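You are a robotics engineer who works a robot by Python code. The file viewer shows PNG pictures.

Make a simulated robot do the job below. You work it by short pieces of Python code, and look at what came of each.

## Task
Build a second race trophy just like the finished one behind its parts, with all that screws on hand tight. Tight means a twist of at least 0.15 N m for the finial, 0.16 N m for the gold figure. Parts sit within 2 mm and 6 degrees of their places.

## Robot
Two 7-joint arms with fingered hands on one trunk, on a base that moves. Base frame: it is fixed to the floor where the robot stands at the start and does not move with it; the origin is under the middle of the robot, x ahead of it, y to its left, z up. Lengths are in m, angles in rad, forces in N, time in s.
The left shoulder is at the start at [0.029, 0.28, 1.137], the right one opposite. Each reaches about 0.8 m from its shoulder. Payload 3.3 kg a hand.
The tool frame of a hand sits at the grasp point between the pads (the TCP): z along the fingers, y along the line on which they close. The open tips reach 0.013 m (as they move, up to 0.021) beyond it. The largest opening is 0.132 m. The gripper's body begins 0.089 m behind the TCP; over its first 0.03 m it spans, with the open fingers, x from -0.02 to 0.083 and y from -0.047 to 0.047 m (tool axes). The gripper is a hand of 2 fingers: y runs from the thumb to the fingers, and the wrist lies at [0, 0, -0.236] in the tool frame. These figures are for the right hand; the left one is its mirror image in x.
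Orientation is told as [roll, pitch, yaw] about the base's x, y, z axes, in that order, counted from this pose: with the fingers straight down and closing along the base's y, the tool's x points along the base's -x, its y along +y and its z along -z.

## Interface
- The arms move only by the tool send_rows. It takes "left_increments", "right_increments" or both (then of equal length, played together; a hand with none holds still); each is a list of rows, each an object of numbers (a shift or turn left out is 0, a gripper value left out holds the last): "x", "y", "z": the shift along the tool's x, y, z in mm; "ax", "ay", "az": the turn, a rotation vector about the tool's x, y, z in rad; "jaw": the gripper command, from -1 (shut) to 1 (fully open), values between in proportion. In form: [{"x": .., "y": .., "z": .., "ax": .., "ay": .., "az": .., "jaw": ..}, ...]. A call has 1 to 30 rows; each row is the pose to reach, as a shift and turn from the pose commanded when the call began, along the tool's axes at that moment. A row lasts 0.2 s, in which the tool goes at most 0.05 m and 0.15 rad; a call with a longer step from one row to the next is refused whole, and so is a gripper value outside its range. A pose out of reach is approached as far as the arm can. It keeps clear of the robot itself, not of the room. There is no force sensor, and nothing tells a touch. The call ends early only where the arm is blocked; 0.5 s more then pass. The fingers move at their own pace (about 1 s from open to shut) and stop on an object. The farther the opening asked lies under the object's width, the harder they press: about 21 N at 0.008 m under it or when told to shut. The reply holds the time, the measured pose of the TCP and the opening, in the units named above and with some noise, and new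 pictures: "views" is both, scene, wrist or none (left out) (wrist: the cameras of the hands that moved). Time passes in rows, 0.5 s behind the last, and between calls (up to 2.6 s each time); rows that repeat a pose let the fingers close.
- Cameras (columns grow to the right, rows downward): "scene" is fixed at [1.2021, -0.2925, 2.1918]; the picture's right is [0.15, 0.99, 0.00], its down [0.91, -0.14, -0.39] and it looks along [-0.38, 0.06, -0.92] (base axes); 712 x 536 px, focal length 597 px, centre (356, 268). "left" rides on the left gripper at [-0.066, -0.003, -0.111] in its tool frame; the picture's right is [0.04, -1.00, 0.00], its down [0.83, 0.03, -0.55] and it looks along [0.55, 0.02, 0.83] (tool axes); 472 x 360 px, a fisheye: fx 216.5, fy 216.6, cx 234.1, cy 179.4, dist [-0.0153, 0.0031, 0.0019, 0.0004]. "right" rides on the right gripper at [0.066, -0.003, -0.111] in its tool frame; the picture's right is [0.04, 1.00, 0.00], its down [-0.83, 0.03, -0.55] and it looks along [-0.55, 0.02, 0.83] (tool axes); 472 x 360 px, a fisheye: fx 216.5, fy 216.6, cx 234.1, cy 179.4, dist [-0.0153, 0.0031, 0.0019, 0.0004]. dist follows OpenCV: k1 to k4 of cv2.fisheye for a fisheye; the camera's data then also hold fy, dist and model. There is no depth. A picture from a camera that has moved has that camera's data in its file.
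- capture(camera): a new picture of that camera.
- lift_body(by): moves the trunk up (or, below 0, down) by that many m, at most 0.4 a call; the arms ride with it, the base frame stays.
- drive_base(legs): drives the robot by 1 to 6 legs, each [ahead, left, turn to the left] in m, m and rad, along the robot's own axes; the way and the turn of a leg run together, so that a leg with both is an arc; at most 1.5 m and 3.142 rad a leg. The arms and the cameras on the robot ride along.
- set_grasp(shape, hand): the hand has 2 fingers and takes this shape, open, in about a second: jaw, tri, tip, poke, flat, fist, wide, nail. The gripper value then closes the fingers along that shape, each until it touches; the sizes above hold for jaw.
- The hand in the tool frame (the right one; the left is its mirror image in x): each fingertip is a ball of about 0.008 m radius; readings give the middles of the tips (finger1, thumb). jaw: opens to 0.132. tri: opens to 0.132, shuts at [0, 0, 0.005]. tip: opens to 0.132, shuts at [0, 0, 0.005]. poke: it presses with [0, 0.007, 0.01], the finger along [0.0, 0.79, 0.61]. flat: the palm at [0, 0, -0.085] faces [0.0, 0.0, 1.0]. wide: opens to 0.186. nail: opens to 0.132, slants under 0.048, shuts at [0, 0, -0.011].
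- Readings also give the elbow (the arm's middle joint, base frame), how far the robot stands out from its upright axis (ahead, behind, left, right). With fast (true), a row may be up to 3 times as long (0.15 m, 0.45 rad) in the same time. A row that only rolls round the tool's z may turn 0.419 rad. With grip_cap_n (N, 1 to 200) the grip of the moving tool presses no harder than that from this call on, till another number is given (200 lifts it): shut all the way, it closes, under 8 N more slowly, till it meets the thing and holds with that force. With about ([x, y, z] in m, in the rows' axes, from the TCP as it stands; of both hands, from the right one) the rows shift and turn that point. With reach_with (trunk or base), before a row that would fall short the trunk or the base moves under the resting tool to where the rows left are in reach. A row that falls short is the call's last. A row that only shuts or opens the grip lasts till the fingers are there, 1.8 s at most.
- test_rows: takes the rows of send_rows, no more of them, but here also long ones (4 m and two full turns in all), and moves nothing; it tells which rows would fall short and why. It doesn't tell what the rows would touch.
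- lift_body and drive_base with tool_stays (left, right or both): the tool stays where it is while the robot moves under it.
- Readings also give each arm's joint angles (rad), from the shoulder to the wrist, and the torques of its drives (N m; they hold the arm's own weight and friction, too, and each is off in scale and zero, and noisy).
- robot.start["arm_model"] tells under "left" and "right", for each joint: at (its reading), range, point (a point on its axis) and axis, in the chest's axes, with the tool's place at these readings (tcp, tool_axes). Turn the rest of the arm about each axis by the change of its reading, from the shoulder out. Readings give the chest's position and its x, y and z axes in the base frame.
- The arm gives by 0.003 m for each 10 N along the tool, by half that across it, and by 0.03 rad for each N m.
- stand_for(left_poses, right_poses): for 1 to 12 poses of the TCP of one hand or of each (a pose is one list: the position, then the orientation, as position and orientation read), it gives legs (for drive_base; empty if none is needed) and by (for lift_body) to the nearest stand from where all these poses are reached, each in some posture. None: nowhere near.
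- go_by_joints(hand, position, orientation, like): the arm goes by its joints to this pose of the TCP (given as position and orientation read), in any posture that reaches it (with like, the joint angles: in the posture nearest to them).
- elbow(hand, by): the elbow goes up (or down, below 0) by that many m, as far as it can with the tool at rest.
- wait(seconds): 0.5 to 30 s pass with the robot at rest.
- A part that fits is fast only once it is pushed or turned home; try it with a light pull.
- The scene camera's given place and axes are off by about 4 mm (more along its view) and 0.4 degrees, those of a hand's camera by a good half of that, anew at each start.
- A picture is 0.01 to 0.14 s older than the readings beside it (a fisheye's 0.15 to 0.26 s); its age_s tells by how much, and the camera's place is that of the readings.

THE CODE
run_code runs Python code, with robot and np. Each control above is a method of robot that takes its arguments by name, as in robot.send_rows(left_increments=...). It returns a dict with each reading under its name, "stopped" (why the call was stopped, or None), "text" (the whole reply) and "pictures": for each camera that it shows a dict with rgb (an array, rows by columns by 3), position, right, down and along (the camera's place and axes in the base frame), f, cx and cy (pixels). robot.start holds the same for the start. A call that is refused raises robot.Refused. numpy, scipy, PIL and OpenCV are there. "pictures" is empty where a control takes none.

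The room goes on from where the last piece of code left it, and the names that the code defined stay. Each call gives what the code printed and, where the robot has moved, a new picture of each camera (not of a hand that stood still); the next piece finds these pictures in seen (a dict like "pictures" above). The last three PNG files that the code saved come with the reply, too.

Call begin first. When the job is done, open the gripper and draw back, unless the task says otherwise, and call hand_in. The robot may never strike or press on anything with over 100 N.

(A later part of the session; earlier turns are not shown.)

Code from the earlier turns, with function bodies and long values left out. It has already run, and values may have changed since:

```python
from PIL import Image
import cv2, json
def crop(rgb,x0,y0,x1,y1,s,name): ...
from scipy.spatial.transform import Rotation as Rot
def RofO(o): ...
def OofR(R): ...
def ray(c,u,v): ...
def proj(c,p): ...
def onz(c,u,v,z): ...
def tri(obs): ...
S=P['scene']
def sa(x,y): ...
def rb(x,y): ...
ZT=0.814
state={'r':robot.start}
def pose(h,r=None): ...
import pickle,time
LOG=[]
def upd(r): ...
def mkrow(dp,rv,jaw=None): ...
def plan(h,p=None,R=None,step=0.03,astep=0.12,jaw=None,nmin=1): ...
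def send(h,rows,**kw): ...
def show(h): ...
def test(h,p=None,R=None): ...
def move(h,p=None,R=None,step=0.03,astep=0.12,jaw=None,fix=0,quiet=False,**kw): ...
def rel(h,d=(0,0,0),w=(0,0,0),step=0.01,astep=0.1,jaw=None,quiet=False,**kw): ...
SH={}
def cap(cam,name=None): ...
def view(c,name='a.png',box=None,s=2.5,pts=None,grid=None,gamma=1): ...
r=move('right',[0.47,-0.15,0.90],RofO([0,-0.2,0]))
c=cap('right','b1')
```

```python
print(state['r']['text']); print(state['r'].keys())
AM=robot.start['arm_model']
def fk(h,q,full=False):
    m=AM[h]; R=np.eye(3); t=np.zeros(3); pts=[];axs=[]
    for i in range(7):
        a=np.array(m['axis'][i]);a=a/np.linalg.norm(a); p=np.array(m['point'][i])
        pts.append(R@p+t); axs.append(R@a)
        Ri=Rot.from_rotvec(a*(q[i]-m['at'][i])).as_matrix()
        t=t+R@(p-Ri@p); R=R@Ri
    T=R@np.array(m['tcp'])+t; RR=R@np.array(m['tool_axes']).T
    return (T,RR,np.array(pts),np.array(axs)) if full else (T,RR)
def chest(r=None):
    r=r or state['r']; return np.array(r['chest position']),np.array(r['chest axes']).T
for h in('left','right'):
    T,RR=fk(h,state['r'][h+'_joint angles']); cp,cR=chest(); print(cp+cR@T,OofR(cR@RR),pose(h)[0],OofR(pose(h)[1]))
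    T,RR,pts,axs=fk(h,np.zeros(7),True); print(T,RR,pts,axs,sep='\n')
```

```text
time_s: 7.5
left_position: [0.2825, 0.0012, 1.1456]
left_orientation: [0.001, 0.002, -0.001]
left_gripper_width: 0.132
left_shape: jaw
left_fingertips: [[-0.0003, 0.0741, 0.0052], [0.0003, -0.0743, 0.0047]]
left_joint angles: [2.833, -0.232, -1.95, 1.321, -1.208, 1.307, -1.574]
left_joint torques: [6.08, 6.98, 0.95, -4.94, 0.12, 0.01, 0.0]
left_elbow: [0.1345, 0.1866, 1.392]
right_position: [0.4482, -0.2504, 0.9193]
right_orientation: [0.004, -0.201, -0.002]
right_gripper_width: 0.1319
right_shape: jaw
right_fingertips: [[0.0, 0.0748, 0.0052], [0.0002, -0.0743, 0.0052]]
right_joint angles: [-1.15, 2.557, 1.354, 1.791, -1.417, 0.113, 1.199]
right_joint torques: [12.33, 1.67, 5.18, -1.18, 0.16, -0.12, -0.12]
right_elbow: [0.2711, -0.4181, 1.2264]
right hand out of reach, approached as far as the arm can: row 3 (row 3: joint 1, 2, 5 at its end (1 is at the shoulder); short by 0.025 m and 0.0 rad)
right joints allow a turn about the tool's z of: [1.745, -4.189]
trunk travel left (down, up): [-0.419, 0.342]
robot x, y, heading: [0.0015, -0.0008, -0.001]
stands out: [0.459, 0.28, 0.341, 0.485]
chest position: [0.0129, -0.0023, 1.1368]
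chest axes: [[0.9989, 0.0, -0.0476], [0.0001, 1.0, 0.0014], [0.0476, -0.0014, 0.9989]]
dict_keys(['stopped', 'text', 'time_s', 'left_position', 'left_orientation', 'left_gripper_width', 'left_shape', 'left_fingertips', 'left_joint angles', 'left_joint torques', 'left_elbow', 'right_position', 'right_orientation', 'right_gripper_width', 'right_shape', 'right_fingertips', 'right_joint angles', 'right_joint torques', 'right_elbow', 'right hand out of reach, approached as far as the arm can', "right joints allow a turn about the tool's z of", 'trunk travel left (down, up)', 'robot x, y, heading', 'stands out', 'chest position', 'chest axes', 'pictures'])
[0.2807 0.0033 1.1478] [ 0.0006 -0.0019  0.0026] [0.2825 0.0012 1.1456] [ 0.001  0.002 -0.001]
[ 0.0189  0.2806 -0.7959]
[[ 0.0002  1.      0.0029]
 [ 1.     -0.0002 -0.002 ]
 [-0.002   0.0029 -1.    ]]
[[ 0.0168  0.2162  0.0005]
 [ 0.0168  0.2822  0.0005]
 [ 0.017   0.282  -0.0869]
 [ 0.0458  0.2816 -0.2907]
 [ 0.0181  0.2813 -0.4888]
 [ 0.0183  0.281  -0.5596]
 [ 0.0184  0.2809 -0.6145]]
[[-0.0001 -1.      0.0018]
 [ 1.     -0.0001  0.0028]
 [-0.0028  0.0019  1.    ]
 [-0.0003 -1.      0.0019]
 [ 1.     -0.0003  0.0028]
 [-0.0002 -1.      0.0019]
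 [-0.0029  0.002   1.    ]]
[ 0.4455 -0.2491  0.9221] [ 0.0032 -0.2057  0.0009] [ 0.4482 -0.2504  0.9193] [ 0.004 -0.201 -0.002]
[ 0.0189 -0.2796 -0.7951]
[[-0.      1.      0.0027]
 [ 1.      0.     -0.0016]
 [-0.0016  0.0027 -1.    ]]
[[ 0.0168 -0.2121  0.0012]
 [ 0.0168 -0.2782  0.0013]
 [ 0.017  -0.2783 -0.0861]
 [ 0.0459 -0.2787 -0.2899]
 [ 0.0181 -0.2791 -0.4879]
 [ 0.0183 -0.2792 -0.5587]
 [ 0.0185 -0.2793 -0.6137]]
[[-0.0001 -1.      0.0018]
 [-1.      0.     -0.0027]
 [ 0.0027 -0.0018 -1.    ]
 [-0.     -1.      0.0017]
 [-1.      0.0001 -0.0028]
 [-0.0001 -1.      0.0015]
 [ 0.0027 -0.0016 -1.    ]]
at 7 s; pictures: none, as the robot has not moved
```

```python
def mkfast(h):
    m=AM[h]; A=np.array(m['axis']);A/=np.linalg.norm(A,axis=1)[:,None]; Pp=np.array(m['point']); at=np.array(m['at']); tcp=np.array(m['tcp']); TA=np.array(m['tool_axes']).T
    K=[np.array([[0,-a[2],a[1]],[a[2],0,-a[0]],[-a[1],a[0],0]]) for a in A]; K2=[k@k for k in K]; I=np.eye(3)
    def f(q):
        R=I; t=np.zeros(3); pts=np.zeros((7,3));axs=np.zeros((7,3))
        for i in range(7):
            pts[i]=R@Pp[i]+t; axs[i]=R@A[i]; d=q[i]-at[i]
            Ri=I+np.sin(d)*K[i]+(1-np.cos(d))*K2[i]
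            t=t+R@(Pp[i]-Ri@Pp[i]); R=R@Ri
        T=R@tcp+t
        J=np.vstack([np.cross(axs,T-pts).T,axs.T])
        return T,R@TA,J,pts
    return f
FK={h:mkfast(h) for h in('left','right')}
RNG=np.array(AM['right']['range']); MID=RNG.mean(1); HALF=(RNG[:,1]-RNG[:,0])/2
def ik(h,p,R,q0,it=80,center=0.3):
    q=np.array(q0,float)
    for k in range(it):
        T,RR,J,pts=FK[h](q); e=np.r_[p-T,Rot.from_matrix(R@RR.T).as_rotvec()]
        Jp=J.T@np.linalg.inv(J@J.T+1e-4*np.eye(6)); x=(q-MID)/HALF
        g=-center*x**7 if k<it-8 else 0*x
        dq=Jp@e+(np.eye(7)-Jp@J)@g
        dq*=min(1,0.3/(np.abs(dq).max()+1e-9)); q=np.clip(q+dq,RNG[:,0],RNG[:,1])
    T,RR,J,pts=FK[h](q); e=np.r_[p-T,Rot.from_matrix(R@RR.T).as_rotvec()]
    return q,np.linalg.norm(e[:3])+.2*np.linalg.norm(e[3:]),np.minimum(q-RNG[:,0],RNG[:,1]-q).min(),pts[3]
qn=np.array([0.5,0.5,0,1.2,0,-1,0])
print(Rot.from_matrix(FK['right'](qn)[1]).as_matrix(),FK['right'](qn)[0])
cR=chest()[1]
for dz in(-0.2,-0.3,-0.4,-0.5,-0.6):
  for x in(0.3,0.4,0.5,0.6):
    out=[]
    for y in(-0.4,-0.25,-0.1):
        q,e,m,el=ik('right',cR.T@np.array([x,y,dz]),cR.T@RofO([0,0,0]),qn,50)
        out.append(f"{'ok' if e<2e-3 else 'NO'} m{m:.2f} {np.round(q,1)}")
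    print(dz,x,' | '.join(out))
```

```text
[[ 0.2308  0.7749  0.5885]
 [ 0.8769  0.0965 -0.471 ]
 [-0.4217  0.6247 -0.6572]] [ 0.5667 -0.5889 -0.3435]
-0.2 0.3 NO m0.00 [ 2.4 -0.4 -0.1  2.5 -0.9 -2.  -2.3] | NO m0.00 [ 2.4 -0.4 -0.2  2.5 -0.2 -2.  -1.4] | NO m0.00 [ 2.2 -0.   0.1  2.5  0.5 -2.  -0.8]
-0.2 0.4 NO m0.00 [ 1.   0.1  0.3  1.9 -0.2 -2.  -1.8] | NO m0.00 [ 1.1 -0.1  0.   2.3 -0.1 -2.  -1.5] | NO m0.00 [ 1.  -0.3 -0.4  1.7  0.1 -2.  -1.2]
-0.2 0.5 NO m0.00 [ 1.2  0.2  0.3  1.2 -0.3 -2.  -1.6] | NO m0.00 [ 1.1 -0.1  0.   1.3 -0.1 -2.  -1.5] | NO m0.00 [ 1.2 -0.3 -0.2  1.   0.  -2.  -1.2]
-0.2 0.6 NO m0.18 [ 1.5  0.2  0.   0.4  0.  -1.8 -1.8] | NO m0.09 [ 1.6 -0.  -0.   0.1  0.  -1.7 -1.5] | NO m0.05 [ 1.6 -0.3 -0.   0.1  0.  -1.7 -1.3]
-0.3 0.3 NO m0.00 [ 0.7 -0.2  0.8  2.4 -0.6 -2.  -2. ] | NO m0.00 [ 0.6 -0.2  0.   2.5 -0.1 -2.  -1.5] | NO m0.00 [ 0.5 -0.2 -0.6  2.2  0.2 -2.  -1. ]
-0.3 0.4 NO m0.00 [ 0.7  0.1  0.3  1.8 -0.1 -2.  -1.8] | NO m0.00 [ 0.6 -0.  -0.1  1.9  0.  -2.  -1.5] | NO m0.00 [ 0.7 -0.2 -0.4  1.6  0.2 -2.  -1.2]
-0.3 0.5 NO m0.00 [ 1.   0.1  0.4  1.1 -0.6 -2.  -1.4] | NO m0.00 [ 0.9 -0.1  0.1  1.2 -0.2 -2.  -1.4] | ok m0.04 [ 1.  -0.3 -0.1  1.  -0.3 -2.  -1. ]
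-0.3 0.6 NO m0.30 [ 1.3  0.2  0.1  0.3 -0.  -1.6 -1.8] | NO m0.30 [ 1.3 -0.  -0.   0.3  0.  -1.6 -1.5] | NO m0.10 [ 1.3 -0.3 -0.1  0.3  0.  -1.6 -1.3]
-0.4 0.3 NO m0.00 [ 0.2  0.   0.5  2.  -0.1 -2.  -1.9] | NO m0.00 [ 0.1  0.  -0.1  2.1  0.1 -2.  -1.5] | NO m0.00 [ 0.3 -0.1 -0.6  1.9  0.1 -2.  -1.1]
-0.4 0.4 NO m0.00 [ 0.5  0.1  0.4  1.6 -0.3 -2.  -1.7] | NO m0.00 [ 0.4 -0.  -0.   1.7 -0.  -2.  -1.5] | ok m0.04 [ 0.5 -0.2 -0.4  1.5  0.1 -2.  -1.2]
-0.4 0.5 ok m0.38 [ 1.1  0.3  0.1  0.5 -1.1 -1.5 -0.8] | ok m0.31 [ 1.   0.   0.1  0.7 -1.2 -1.7 -0.5] | ok m0.19 [ 1.1 -0.2 -0.2  0.4 -0.8 -1.5 -0.5]
-0.4 0.6 NO m0.00 [ 1.3  0.2  0.1  0.  -0.  -1.3 -1.8] | NO m0.00 [ 1.3 -0.  -0.   0.  -0.  -1.3 -1.5] | NO m0.12 [ 1.1 -0.3 -0.1  0.4  0.  -1.5 -1.3]
-0.5 0.3 ok m0.21 [ 0.2 -0.1  0.7  1.7 -0.6 -1.8 -1.6] | ok m0.22 [ 0.  -0.1  0.1  1.8 -0.4 -1.8 -1.3] | ok m0.25 [ 0.1 -0.1 -0.4  1.6 -0.4 -1.8 -0.8]
-0.5 0.4 ok m0.38 [ 0.5  0.2  0.5  1.1 -1.  -1.6 -1.1] | ok m0.31 [ 0.4 -0.   0.2  1.3 -0.9 -1.7 -0.8] | ok m0.25 [ 0.6 -0.1 -0.3  1.  -0.9 -1.5 -0.3]
-0.5 0.5 ok m0.17 [ 1.   0.2  0.1  0.2 -0.  -1.2 -1.8] | ok m0.41 [ 0.9  0.  -0.1  0.4 -0.5 -1.3 -1. ] | NO m0.12 [ 0.9 -0.3 -0.2  0.4  0.  -1.3 -1.2]
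-0.5 0.6 NO m0.30 [ 1.   0.2  0.1  0.3 -0.  -1.3 -1.8] | NO m0.08 [ 1.1 -0.  -0.   0.1 -0.  -1.2 -1.5] | NO m0.00 [ 1.2 -0.3 -0.1  0.  -0.  -1.2 -1.3]
-0.6 0.3 ok m0.44 [ 0.2  0.4  0.1  1.2 -1.  -1.1 -0.7] | ok m0.57 [ 0.2  0.2 -0.2  1.3 -0.9 -1.3 -0.5] | ok m0.42 [ 0.4  0.  -0.7  1.1 -0.7 -1.3 -0.2]
-0.6 0.4 ok m0.47 [ 0.6  0.4 -0.2  0.5 -0.7 -1.  -1. ] | ok m0.56 [ 0.6  0.2 -0.4  0.7 -0.7 -1.1 -0.6] | ok m0.19 [ 0.7 -0.2 -0.5  0.4 -0.3 -1.1 -0.8]
-0.6 0.5 NO m0.02 [ 0.9  0.2  0.2  0.1  0.  -1.  -1.8] | NO m0.01 [ 0.9 -0.  -0.   0.  -0.  -0.9 -1.5] | NO m0.03 [ 0.9 -0.3 -0.2  0.1 -0.  -1.  -1.2]
-0.6 0.6 NO m0.37 [ 0.9  0.2  0.2  0.4 -0.  -1.2 -1.7] | NO m0.30 [ 0.9 -0.  -0.   0.3 -0.  -1.2 -1.5] | NO m0.16 [ 0.8 -0.2 -0.2  0.4  0.  -1.2 -1.3]
at 7 s; pictures: none, as the robot has not moved
```

```python
rng=np.random.default_rng(0)
def bestik(h,p,R,n=10,seeds=()):
    out=[]
    for q0 in list(seeds)+[MID+HALF*rng.uniform(-.8,.8,7) for _ in range(n)]:
        q,e,m,el=ik(h,p,R,q0,50)
        if e<2e-3: out.append((m,q,el))
    out.sort(key=lambda a:-a[0]); return out
t=time.time()
for dz in(0.0,-0.15,-0.3,-0.45,-0.6):
  for x in(0.35,0.45,0.55):
    out=[]
    for y in(-0.35,-0.15):
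        o=bestik('right',cR.T@np.array([x,y,dz]),cR.T@RofO([0,0,0]),8,[qn,[-0.5,2.3,0.7,1.6,-1.2,.6,.7],[2.5,.3,2,1.3,1.2,1.3,1.5]])
        out.append(f"m{o[0][0]:.2f} {np.round(o[0][1],1)}" if o else 'none')
    print(dz,x,' | '.join(out))
print(time.time()-t)
for n,uv,z in[('yellow',(52,492),0.0),('yellow',(52,492),0.7),('yellow',(0,484),0.7),('chair',(262,492),.9),('chair',(262,492),.5),('cab',(160,96),0),('cab',(355,82),0),('mat',(115,95),0),('base',(315,135),.15),('base',(316,208),.15),('base',(452,195),.15),('wall',(432,468),1.0),('wall',(432,468),1.8)]:
    print(n,onz(S,*uv,z))
c=SH['m1']
for uv in[(265,25),(285,40),(355,49),(373,35),(221,78)]: print(onz(c,*uv,0.05),onz(c,*uv,0.15))
```

```text
0.0 0.35 m0.17 [ 2.8 -0.2  2.3  1.5  1.3  1.2  2.1] | none
0.0 0.45 none | none
0.0 0.55 none | none
-0.15 0.35 m0.11 [-0.5  2.5  0.7  1.9 -1.2  0.6  1. ] | m0.08 [ 2.2  0.3 -1.8  1.8 -1.4  0.6  1.5]
-0.15 0.45 m0.22 [ 2.3 -0.2  2.3  1.3  1.2  0.8  2.1] | m0.24 [ 2.3  0.  -2.2  1.2 -1.2  0.8  1.1]
-0.15 0.55 m0.12 [ 1.7  0.1 -0.2  0.2  0.8 -1.9 -2.4] | m0.15 [ 1.7 -0.2  0.1  0.2 -0.5 -1.9 -0.9]
-0.3 0.35 m0.19 [ 2.   0.9 -2.1  1.9 -1.3  0.1  1. ] | m0.32 [ 1.9  0.3 -2.   1.9 -1.2  0.2  1.6]
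-0.3 0.45 m0.18 [ 2.  -0.2  2.3  1.4  1.   0.4  1.9] | m0.27 [ 1.9  0.1 -2.1  1.3 -1.2  0.4  1.2]
-0.3 0.55 m0.28 [ 1.3  0.2  0.1  0.3 -0.8 -1.6 -1. ] | m0.24 [ 1.3 -0.2 -0.   0.3 -0.6 -1.6 -0.8]
-0.45 0.35 m0.33 [ 1.4  0.8 -1.8  1.6 -1.1 -0.2  0.8] | m0.31 [ 1.4  0.2 -1.9  1.6 -1.2 -0.2  1.3]
-0.45 0.45 m0.29 [ 1.4  0.5 -1.8  1.  -1.2  0.   0.5] | m0.29 [ 1.4  0.  -1.9  0.8 -1.2  0.1  0.8]
-0.45 0.55 none | none
-0.6 0.35 m0.55 [ 0.3  0.3 -0.1  1.  -0.9 -1.1 -0.7] | m0.49 [ 0.5  0.1 -0.7  0.9 -0.9 -1.1 -0.2]
-0.6 0.45 none | none
-0.6 0.55 none | none
9.159183979034424
yellow [ 0.9573 -1.3125  0.    ]
yellow [ 1.0355 -0.9867  0.7   ]
yellow [ 0.9992 -1.1084  0.7   ]
chair [ 1.1217 -0.4729  0.9   ]
chair [ 1.0969 -0.5288  0.5   ]
cab [-0.682  -0.9048  0.    ]
cab [-0.6276 -0.0191  0.    ]
mat [-0.7183 -1.1065  0.    ]
base [-0.259  -0.2403  0.15  ]
base [ 0.0778 -0.2784  0.15  ]
base [0.1005 0.2547 0.15  ]
wall [ 1.1338 -0.1363  1.    ]
wall [ 1.1797 -0.2411  1.8   ]
[ 0.1996 -0.2404  0.05  ] [ 0.2143 -0.2534  0.15  ]
[ 0.2633 -0.1416  0.05  ] [ 0.272 -0.164  0.15 ]
[0.2316 0.2358 0.05  ] [0.2432 0.1778 0.15  ]
[0.1203 0.3403 0.05  ] [0.1425 0.2724 0.15  ]
[ 0.4762 -0.4328  0.05  ] [ 0.4647 -0.4276  0.15  ]
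at 7 s; pictures: none, as the robot has not moved
```

```python
def upd(r):
    state['r']=r; LOG.append({k:v for k,v in r.items() if k not in('pictures','text')})
    for k in r:
        if 'reach' in k or 'block' in k or 'short' in k:
            print('!!',k,r[k]); r['stopped']=r.get('stopped') or 'short'
    if r.get('stopped'): print('STOPPED:',r['stopped'])
    return r
move('right',[0.38,-0.36,1.02],RofO([0,0,0]))
r=upd(robot.lift_body(by=0.33)); print(r['text'])
c=cap('scene'); view(c,'a.png',(280,0,520,240),4,grid=20)
c=cap('left'); view(c,'b.png',grid=20)
```

```text
right t 9.1 p [ 0.3793 -0.3628  1.0212] o [0.004 0.001 0.002] w 0.1319 q [-0.52   2.489  0.738  1.758 -1.337  0.707  0.857]
time_s: 13.6
left_position: [0.2838, 0.0013, 1.4741]
left_orientation: [0.003, 0.002, -0.001]
left_gripper_width: 0.132
left_shape: jaw
left_fingertips: [[-0.0003, 0.0741, 0.0052], [0.0003, -0.0743, 0.0047]]
left_joint angles: [2.854, -0.202, -2.112, 1.421, -0.717, 1.349, -1.239]
left_joint torques: [7.06, 7.02, 0.73, -5.4, 0.06, 0.05, 0.02]
left_elbow: [0.1151, 0.1964, 1.7304]
right_position: [0.3813, -0.3603, 1.3499]
right_orientation: [0.001, 0.003, 0.002]
right_gripper_width: 0.1319
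right_shape: jaw
right_fingertips: [[0.0, 0.0748, 0.0052], [0.0002, -0.0743, 0.0052]]
right_joint angles: [-0.543, 2.555, 0.632, 1.735, -1.223, 0.749, 0.878]
right_joint torques: [10.34, 4.53, 4.06, -3.05, -0.13, 0.12, -0.12]
right_elbow: [0.1704, -0.4257, 1.6738]
trunk travel left (down, up): [-0.749, 0.012]
robot x, y, heading: [0.0015, -0.0008, -0.001]
stands out: [0.43, 0.28, 0.339, 0.506]
chest position: [0.0044, -0.002, 1.4667]
chest axes: [[1.0, 0.0, -0.0026], [0.0, 1.0, 0.0017], [0.0026, -0.0017, 1.0]]
at 14 s; pictures: scene, right, left, a.png, b.png
```

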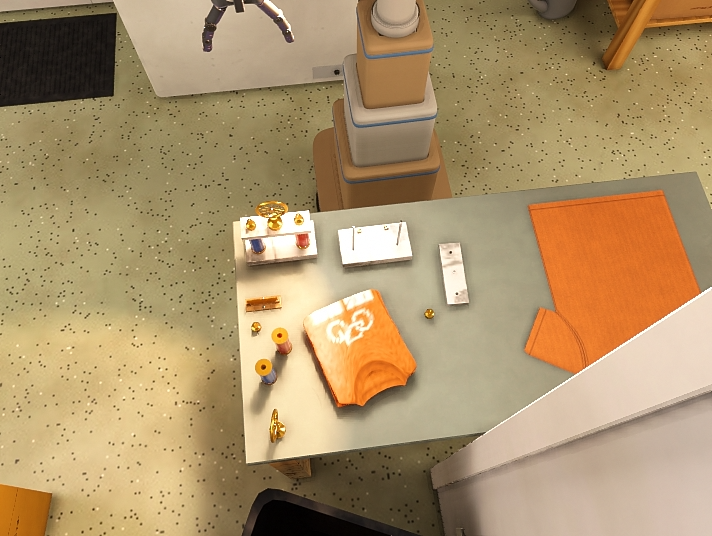

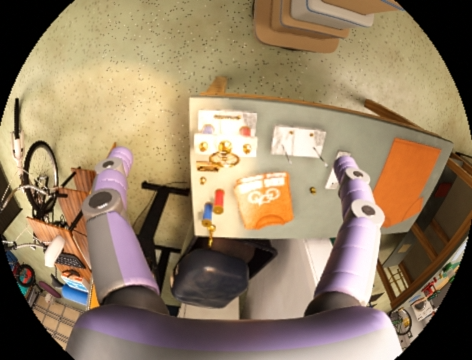

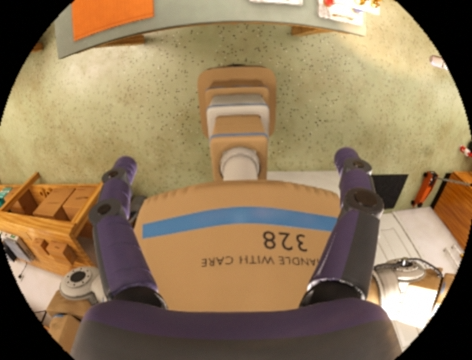

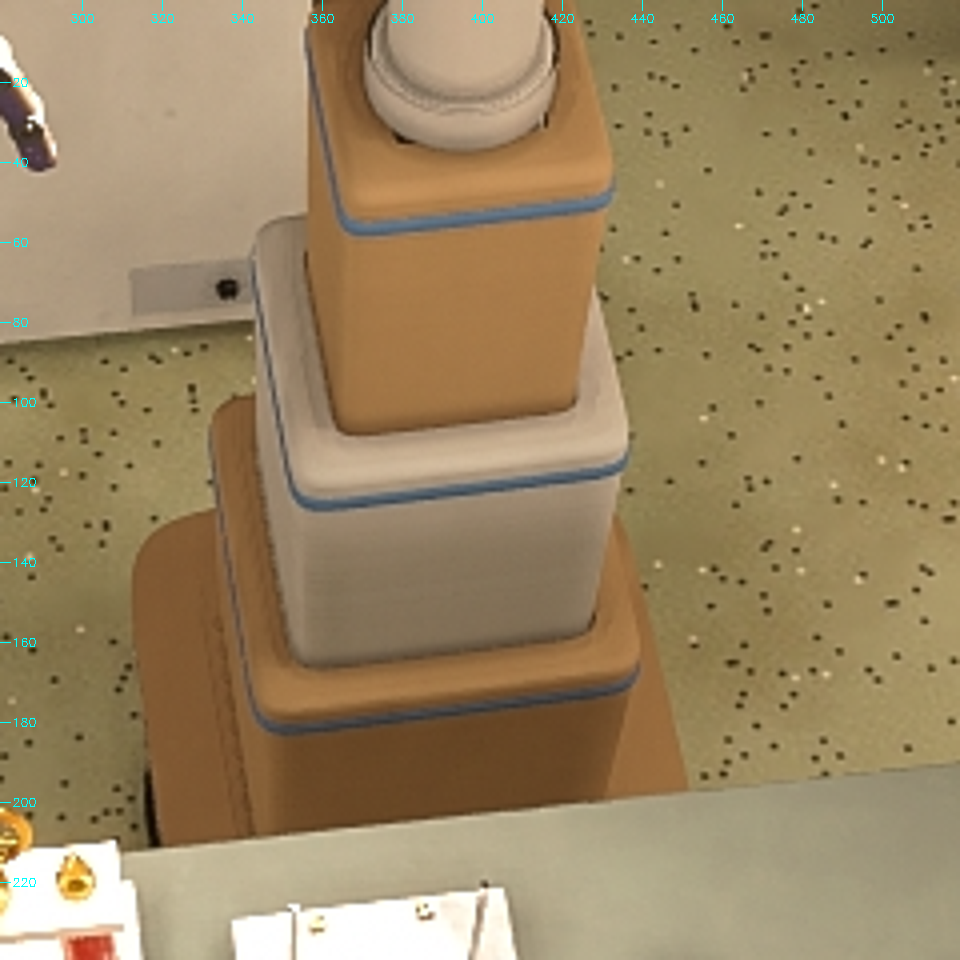

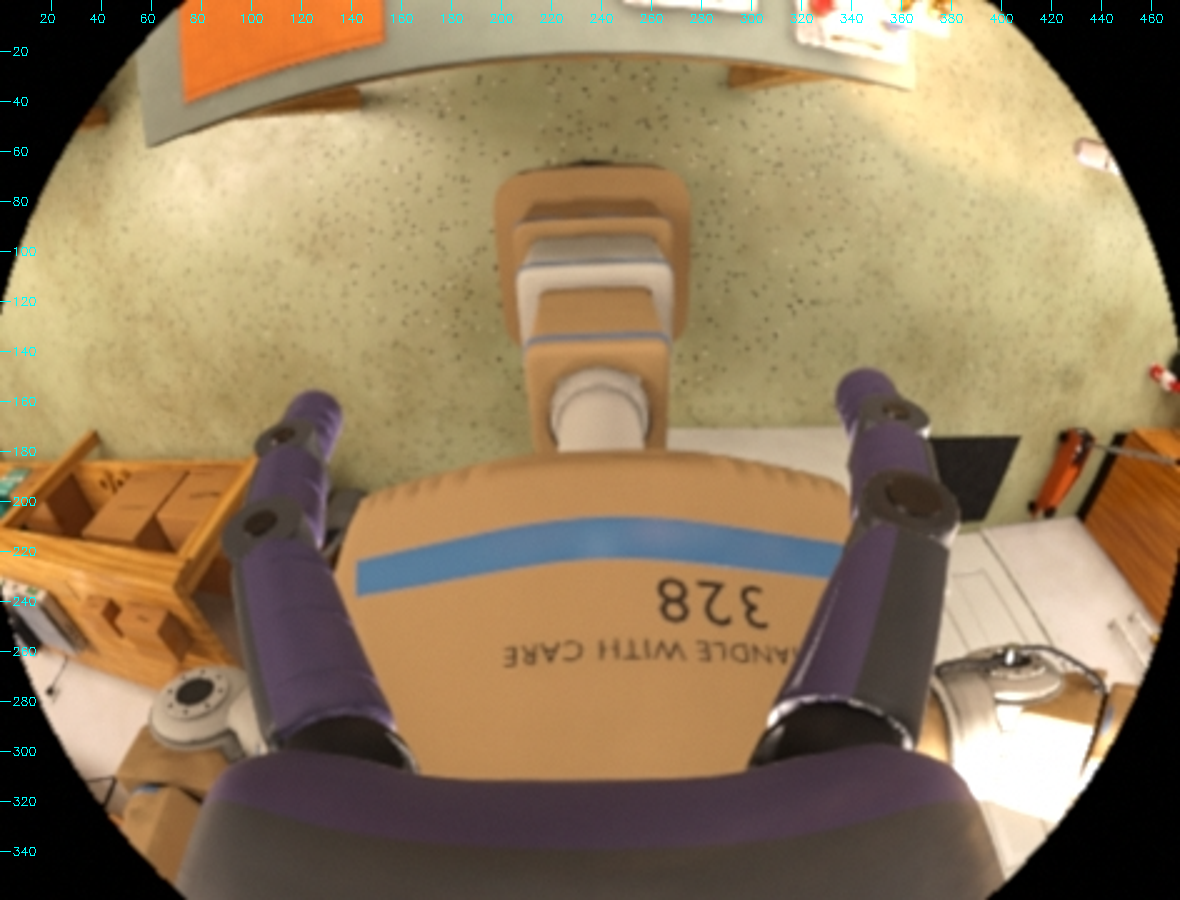

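```python
qB=np.array([1.4,0.5,-1.8,1.4,-1.15,-0.1,0.9])
def ikw(h,p,R,q0=None,ch=None):
    cp,cR=ch or chest()
    q,e,m,el=ik(h,cR.T@(np.asarray(p)-cp),cR.T@R,state['r'][h+'_joint angles'] if q0 is None else q0)
    return q,e,m,cp+cR@el
for h,p,o in(('right',[0.30,-0.30,1.12],[0,0,0]),('left',[0.30,0.30,1.12],[0,0,np.pi])):
    q,e,m,el=ikw(h,p,RofO(o),qB); print(q,e,m,el)
    try:
        r=upd(robot.go_by_joints(hand=h,position=p,orientation=o,like=[float(x) for x in q])); show(h)
    except robot.Refused as ex: print('refused',ex)
print(r['text'])
```

```text
[ 1.7569  0.8221 -2.0354  2.1833 -1.2293 -0.0805  1.3177] 2.2123493630809504e-16 0.23678789591971072 [ 0.2366 -0.4763  1.4953]
right t 18.4 p [ 0.2994 -0.2999  1.1189] o [-0.002  0.002 -0.002] w 0.1319 q [ 1.735  0.826 -1.991  2.197 -1.264 -0.086  1.337]
[ 1.7573  0.8217 -2.0356  2.1828 -1.2294 -0.08    1.3177] 1.1431250599317228e-16 0.23672595837774524 [0.2366 0.4762 1.4951]
left t 21.3 p [0.3013 0.3011 1.1183] o [-0.002  0.001 -3.138] w 0.132 q [ 1.784  0.813 -2.087  2.192 -1.19  -0.089  1.326]
time_s: 21.3
left_position: [0.3013, 0.3011, 1.1183]
left_orientation: [-0.002, 0.001, -3.138]
left_gripper_width: 0.132
left_shape: jaw
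left_fingertips: [[-0.0003, 0.0741, 0.0052], [0.0003, -0.0743, 0.0047]]
left_joint angles: [1.784, 0.813, -2.087, 2.192, -1.19, -0.089, 1.326]
left_joint torques: [10.46, -1.25, 4.64, -0.33, -0.05, -0.01, 0.02]
left_elbow: [0.2348, 0.4718, 1.5018]
right_position: [0.2994, -0.2983, 1.1198]
right_orientation: [-0.002, 0.003, -0.002]
right_gripper_width: 0.1319
right_shape: jaw
right_fingertips: [[0.0, 0.0748, 0.0052], [0.0002, -0.0743, 0.0052]]
right_joint angles: [1.728, 0.829, -1.995, 2.196, -1.26, -0.094, 1.332]
right_joint torques: [10.2, -0.23, 4.82, 0.78, -0.07, 0.02, -0.06]
right_elbow: [0.2365, -0.4773, 1.4938]
trunk travel left (down, up): [-0.749, 0.012]
robot x, y, heading: [0.0015, -0.0008, -0.001]
stands out: [0.355, 0.28, 0.546, 0.547]
chest position: [0.0046, 0.0003, 1.469]
chest axes: [[1.0, 0.0, -0.003], [0.0, 1.0, 0.0], [0.003, 0.0, 1.0]]
at 21 s; pictures: scene, right, left
```

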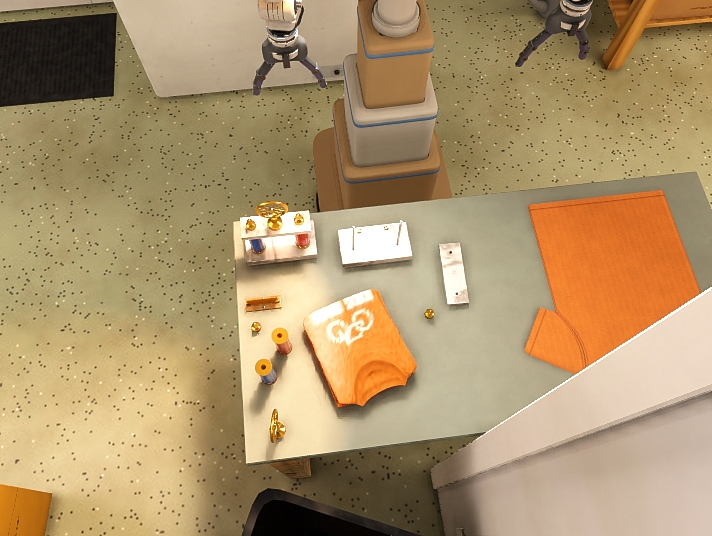

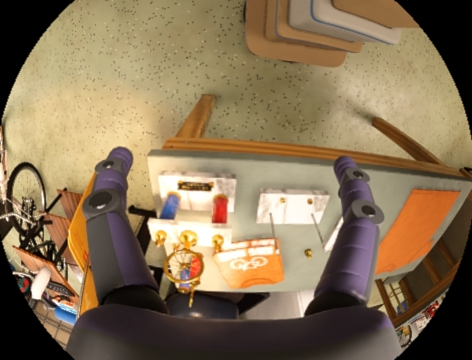

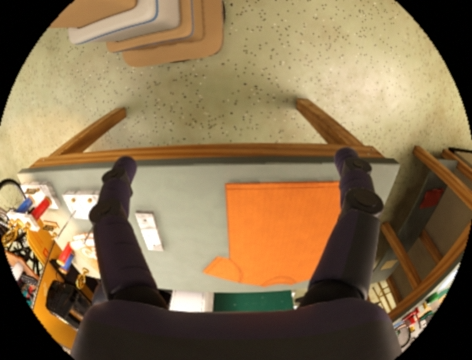

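```python
move('right',[0.29,-0.18,1.14],RofO([0,0,0]))
r=upd(robot.drive_base(legs=[[0.21,0,0]])); print(r['text'])
c=cap('right','b2'); view(c,'a.png',grid=20)
print(test('right',[0.50,-0.15,0.92],RofO([0,0,0])))
```

```text
right t 23.4 p [ 0.2903 -0.1808  1.1403] o [-0.002  0.003 -0.002] w 0.1319 q [ 1.766  0.407 -1.915  2.199 -1.255 -0.009  1.763]
time_s: 25.8
left_position: [0.5082, 0.3002, 1.1178]
left_orientation: [0.003, -0.001, -3.143]
left_gripper_width: 0.132
left_shape: jaw
left_fingertips: [[-0.0003, 0.0741, 0.0052], [0.0003, -0.0743, 0.0047]]
left_joint angles: [1.794, 0.817, -2.084, 2.203, -1.197, -0.079, 1.332]
left_joint torques: [9.48, -1.46, 4.51, -0.23, 0.09, 0.07, 0.04]
left_elbow: [0.4417, 0.4748, 1.5035]
right_position: [0.4968, -0.1805, 1.1408]
right_orientation: [-0.004, 0.0, -0.002]
right_gripper_width: 0.1319
right_shape: jaw
right_fingertips: [[0.0, 0.0748, 0.0052], [0.0002, -0.0743, 0.0052]]
right_joint angles: [1.766, 0.407, -1.915, 2.204, -1.255, -0.01, 1.766]
right_joint torques: [10.39, 0.47, 4.56, 0.13, 0.04, 0.09, -0.07]
right_elbow: [0.5048, -0.3687, 1.5095]
trunk travel left (down, up): [-0.748, 0.013]
robot x, y, heading: [0.2088, -0.0007, 0.002]
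stands out: [0.354, 0.295, 0.547, 0.434]
chest position: [0.2116, 0.0023, 1.4661]
chest axes: [[1.0, 0.0001, -0.0024], [-0.0001, 1.0, -0.0007], [0.0024, 0.0007, 1.0]]
every row is in reach
right fingertips at the last pose, as now bent (base frame): [[0.502, -0.076, 0.915], [0.502, -0.224, 0.915]]
at 26 s; pictures: scene, right, left, a.png
```

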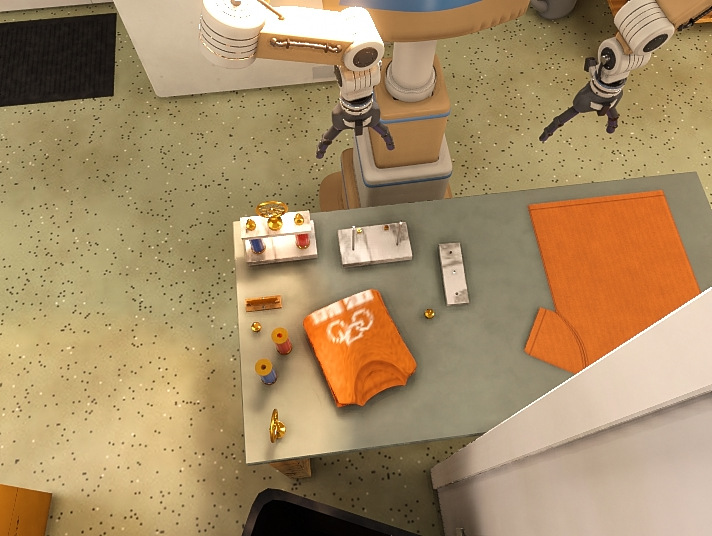

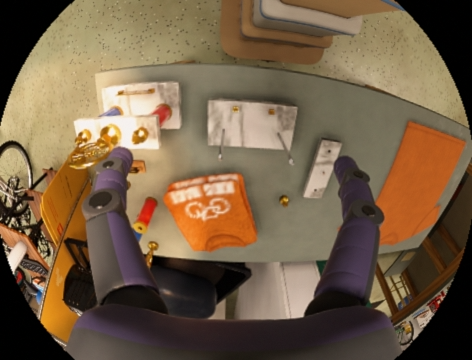

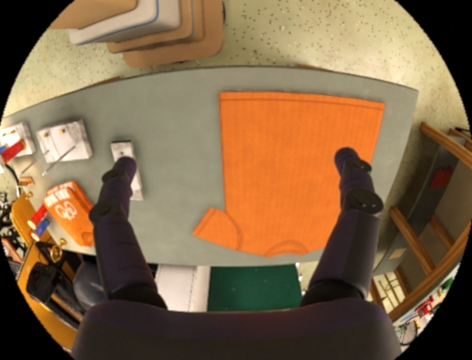

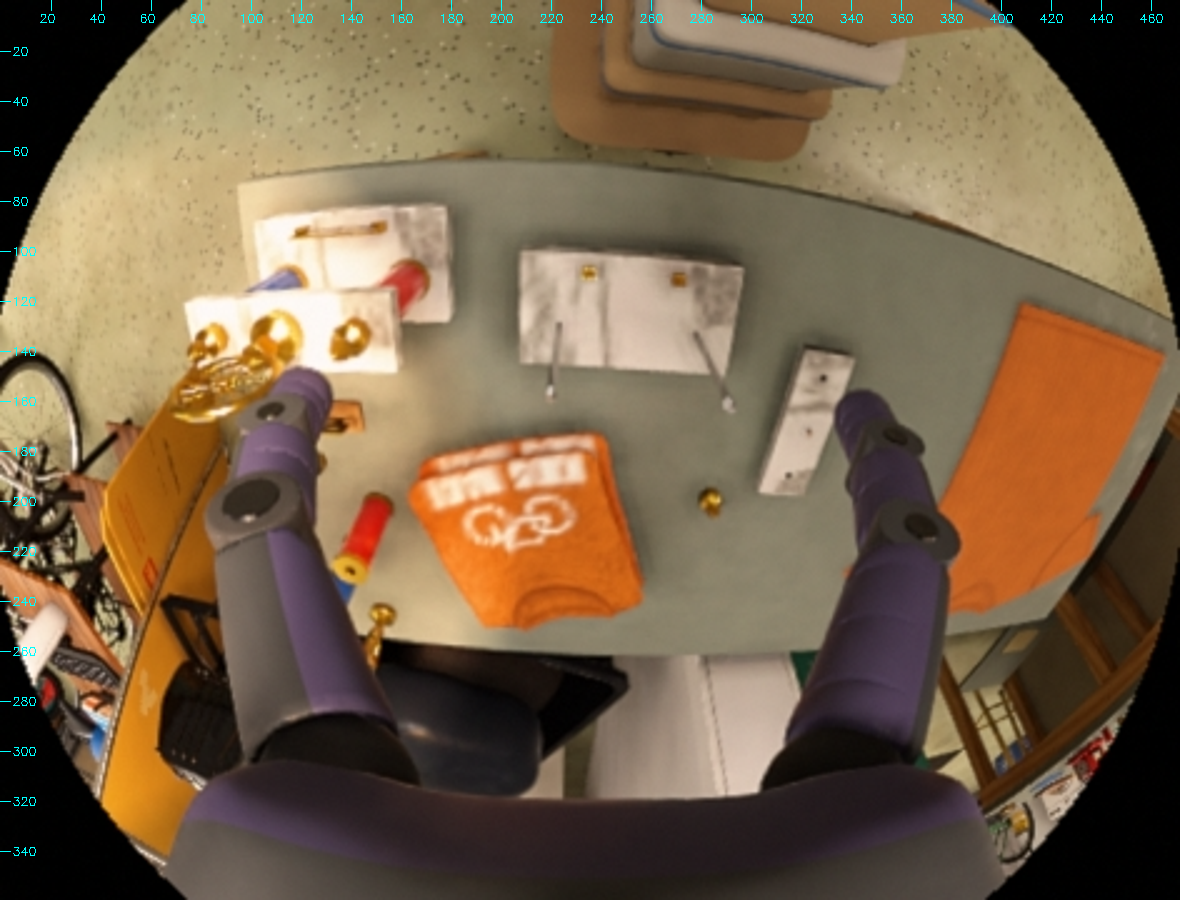

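```python
move('right',[0.50,-0.15,1.0],RofO([0,0,0]))
c=cap('right','b3')
move('right',[0.51,-0.15,0.885],RofO([0,0,0]))
c=cap('right','b4'); view(c,'a.png',grid=20)
view(c,'b.png',(170,110,310,210),8,grid=10)
move('right',[0.525,-0.15,0.875],RofO([0,0.25,0]))
c=cap('right','b5'); view(c,'c.png',(170,110,310,210),8,grid=10)
```

```text
right t 27.3 p [ 0.5031 -0.1503  0.9984] o [-0.004  0.003 -0.002] w 0.1319 q [ 1.393  0.236 -2.077  1.785 -1.068 -0.284  1.524]
right t 28.6 p [ 0.5094 -0.1494  0.8863] o [0.003 0.003 0.001] w 0.1319 q [ 1.143  0.14  -2.199  1.351 -0.813 -0.278  1.241]
right t 29.7 p [ 0.5249 -0.1487  0.875 ] o [0.002 0.247 0.004] w 0.1319 q [ 1.08  -0.058 -2.25   0.763 -0.911  0.269  0.995]
at 30 s; pictures: scene, right, a.png, b.png, c.png
```

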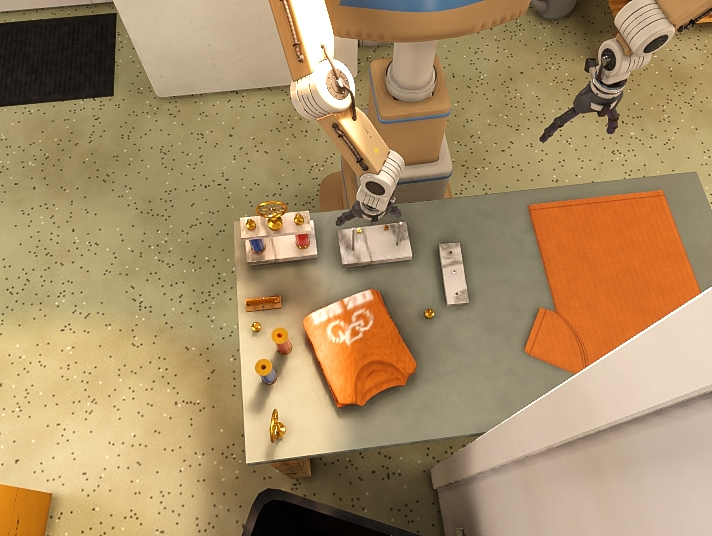

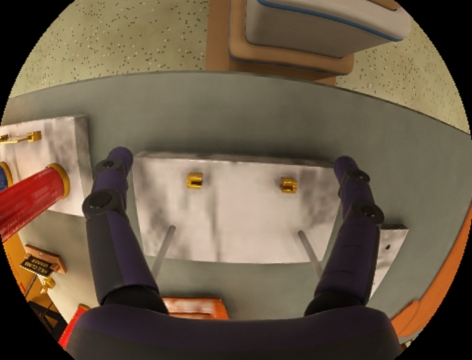

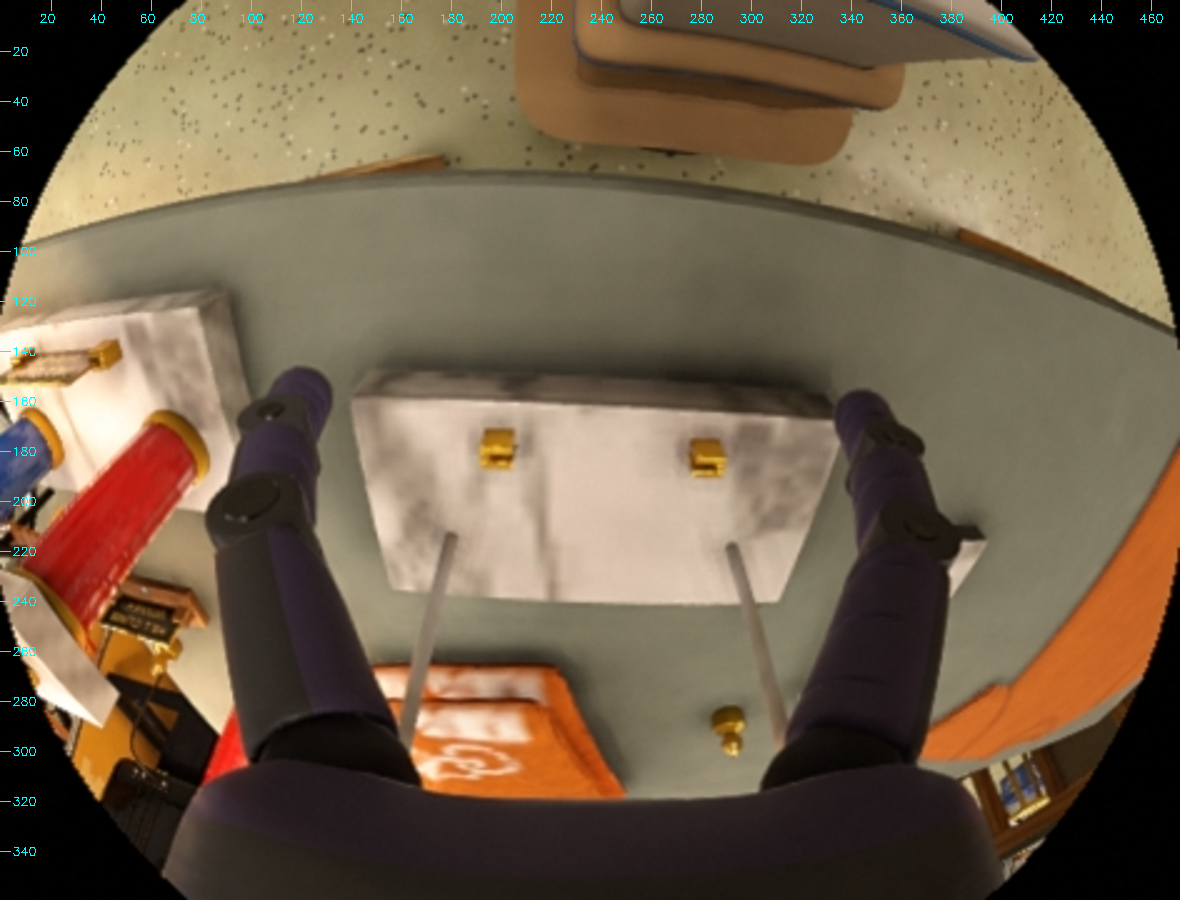

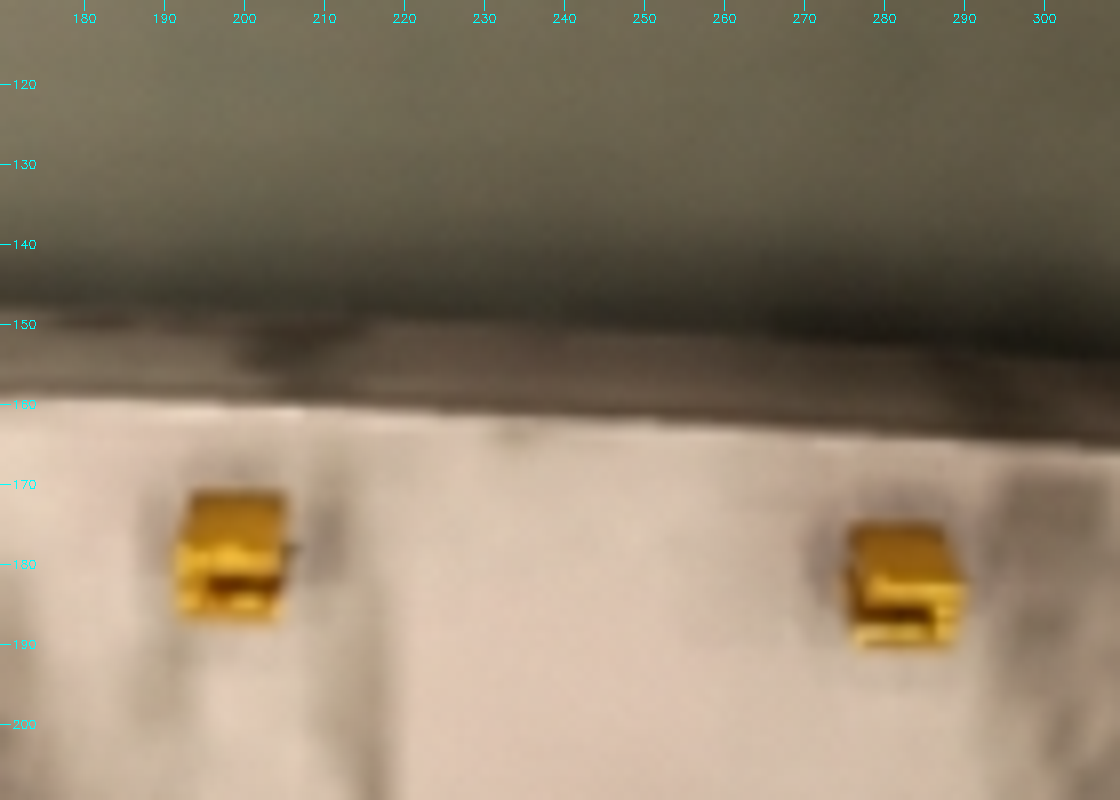

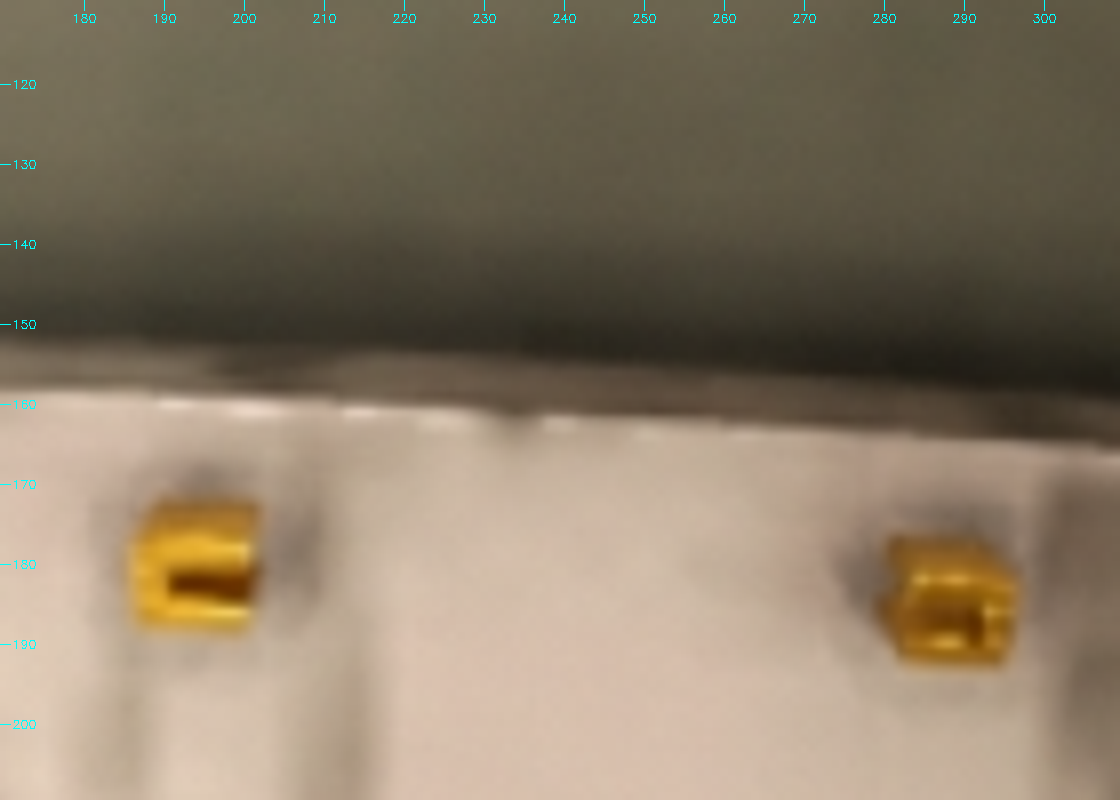

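```python
move('right',[0.50,-0.15,1.03],RofO([0,0,0]),quiet=True)
upd(robot.lift_body(by=-0.04,tool_stays='right')); show('right')
views=[([0.56,-0.15,1.01],[0,0.15,0]),([0.57,-0.17,1.01],[0,0.2,0.7]),([0.59,-0.16,1.01],[0,0.0,1.4]),([0.58,-0.10,1.02],[0.1,0.2,0.3]),([0.56,-0.10,1.01],[0,0.2,-0.7]),([0.59,-0.10,1.01],[0,0.1,-1.5]),([0.62,-0.12,1.01],[0,0.1,-2.3]),([0.63,-0.13,1.01],[0,0.1,-3.0])]
for p,o in views:
    q,e,m,el=ikw('right',p,RofO(o)); print(np.round(q,2),round(e,4),round(m,2))
```

```text
right t 32.6 p [ 0.4984 -0.1517  1.0301] o [-0.001 -0.005 -0.005] w 0.1319 q [ 1.511  0.3   -1.894  2.012 -1.286 -0.204  1.698]
[ 1.52  0.2  -2.    1.48 -1.17  0.14  1.28] 0.0 0.3
[ 1.56  0.1  -2.09  1.37 -1.22  0.19  0.57] 0.0 0.25
[ 1.51  0.26 -1.96  1.54 -1.16 -0.05 -0.12] 0.0 0.31
[ 1.53  0.   -2.03  1.16 -1.18  0.36  0.89] 0.0 0.29
[ 1.46  0.19 -1.89  1.43 -1.14  0.12  1.96] 0.0 0.33
[ 1.36  0.2  -1.71  1.42 -1.26 -0.13  2.7 ] 0.0 0.2
[ 1.06  0.18 -1.11  1.25 -1.47 -0.61  3.  ] 0.0792 0.0
[ 0.4  -0.13 -0.35  1.54 -0.02 -1.86  1.82] 0.0 0.15
at 33 s; pictures: scene, right, left
```

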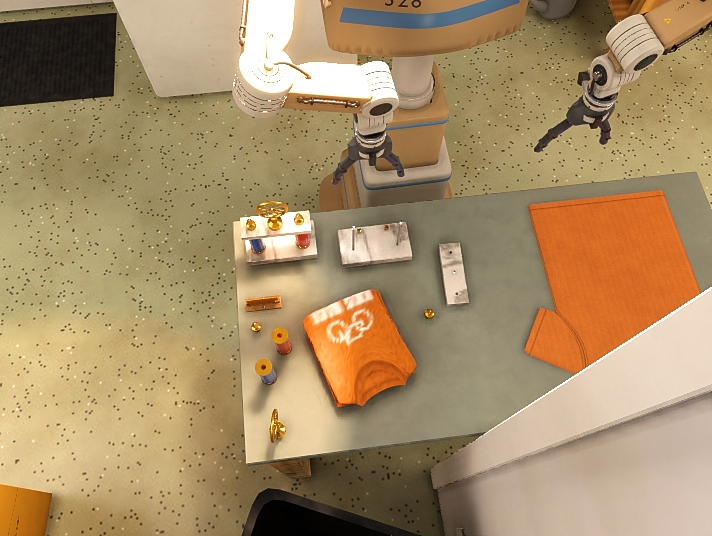

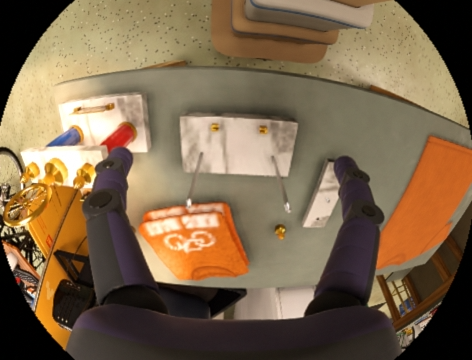

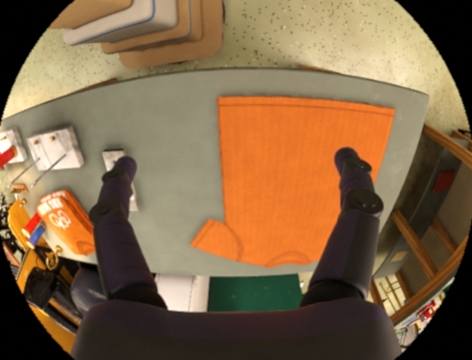

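```python
def snap(cam,name=None,w=0.5):
    if w: upd(robot.wait(seconds=w))
    return cap(cam,name)
views=[([0.55,-0.10,1.01],[0,0.2,-0.7]),([0.58,-0.11,1.01],[0,0.1,-1.4]),([0.54,-0.15,1.01],[0,0.25,0]),([0.55,-0.17,1.01],[0,0.2,0.7]),([0.59,-0.16,1.01],[0,0.0,1.4]),([0.61,-0.15,1.01],[0,0.0,2.2]),([0.62,-0.15,1.01],[0,0.0,3.0]),([0.62,-0.06,1.01],[0,0.0,1.5]),([0.60,-0.02,1.01],[0,0.0,0.3])]
ims=[]
for i,(p,o) in enumerate(views):
    r=move('right',p,RofO(o))
    c=snap('right',f'k{i}'); ims.append(view(c,None,s=1))
Image.fromarray(np.vstack([np.hstack(ims[i*3:i*3+3]) for i in range(3)])).save('a.png')
```

```text
right t 34.6 p [ 0.5499 -0.0996  1.0114] o [-0.002  0.202 -0.697] w 0.1319 q [ 1.442  0.209 -1.84   1.501 -1.185  0.077  1.986]
right t 36.7 p [ 0.5805 -0.1085  1.0074] o [-0.002  0.102 -1.407] w 0.1319 q [ 1.377  0.243 -1.724  1.508 -1.265 -0.129  2.651]
right t 40.2 p [ 0.5393 -0.1522  1.0129] o [-0.004  0.249  0.003] w 0.1319 q [ 1.517  0.197 -1.986  1.468 -1.215  0.223  1.269]
right t 42.3 p [ 0.5499 -0.1687  1.0087] o [0.002 0.198 0.702] w 0.1319 q [ 1.621  0.103 -2.176  1.536 -1.119  0.197  0.717]
right t 44.6 p [ 0.5909 -0.1607  1.0102] o [0.001 0.005 1.407] w 0.1319 q [ 1.658  0.192 -2.204  1.6   -0.953  0.065 -0.003]
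right t 46.9 p [ 0.6115 -0.1497  1.0113] o [ 0.002 -0.002  2.201] w 0.1319 q [ 1.728  0.134 -2.241  1.532 -0.925  0.178 -0.796]
right t 49.2 p [ 0.6204 -0.1498  1.01  ] o [ 0.001 -0.001  3.004] w 0.1319 q [ 1.721  0.129 -2.227  1.478 -0.946  0.197 -1.639]
right t 52.8 p [ 0.6188 -0.0592  1.0104] o [ 0.001 -0.005  1.5  ] w 0.1319 q [ 1.522 -0.089 -1.892  1.122 -1.257  0.089 -0.264]
right t 56.7 p [ 0.6011 -0.0225  1.011 ] o [-0.003  0.002  0.297] w 0.1319 q [ 1.518 -0.209 -1.909  1.07  -1.258  0.106  1.009]
at 57 s; pictures: scene, right, a.png
```

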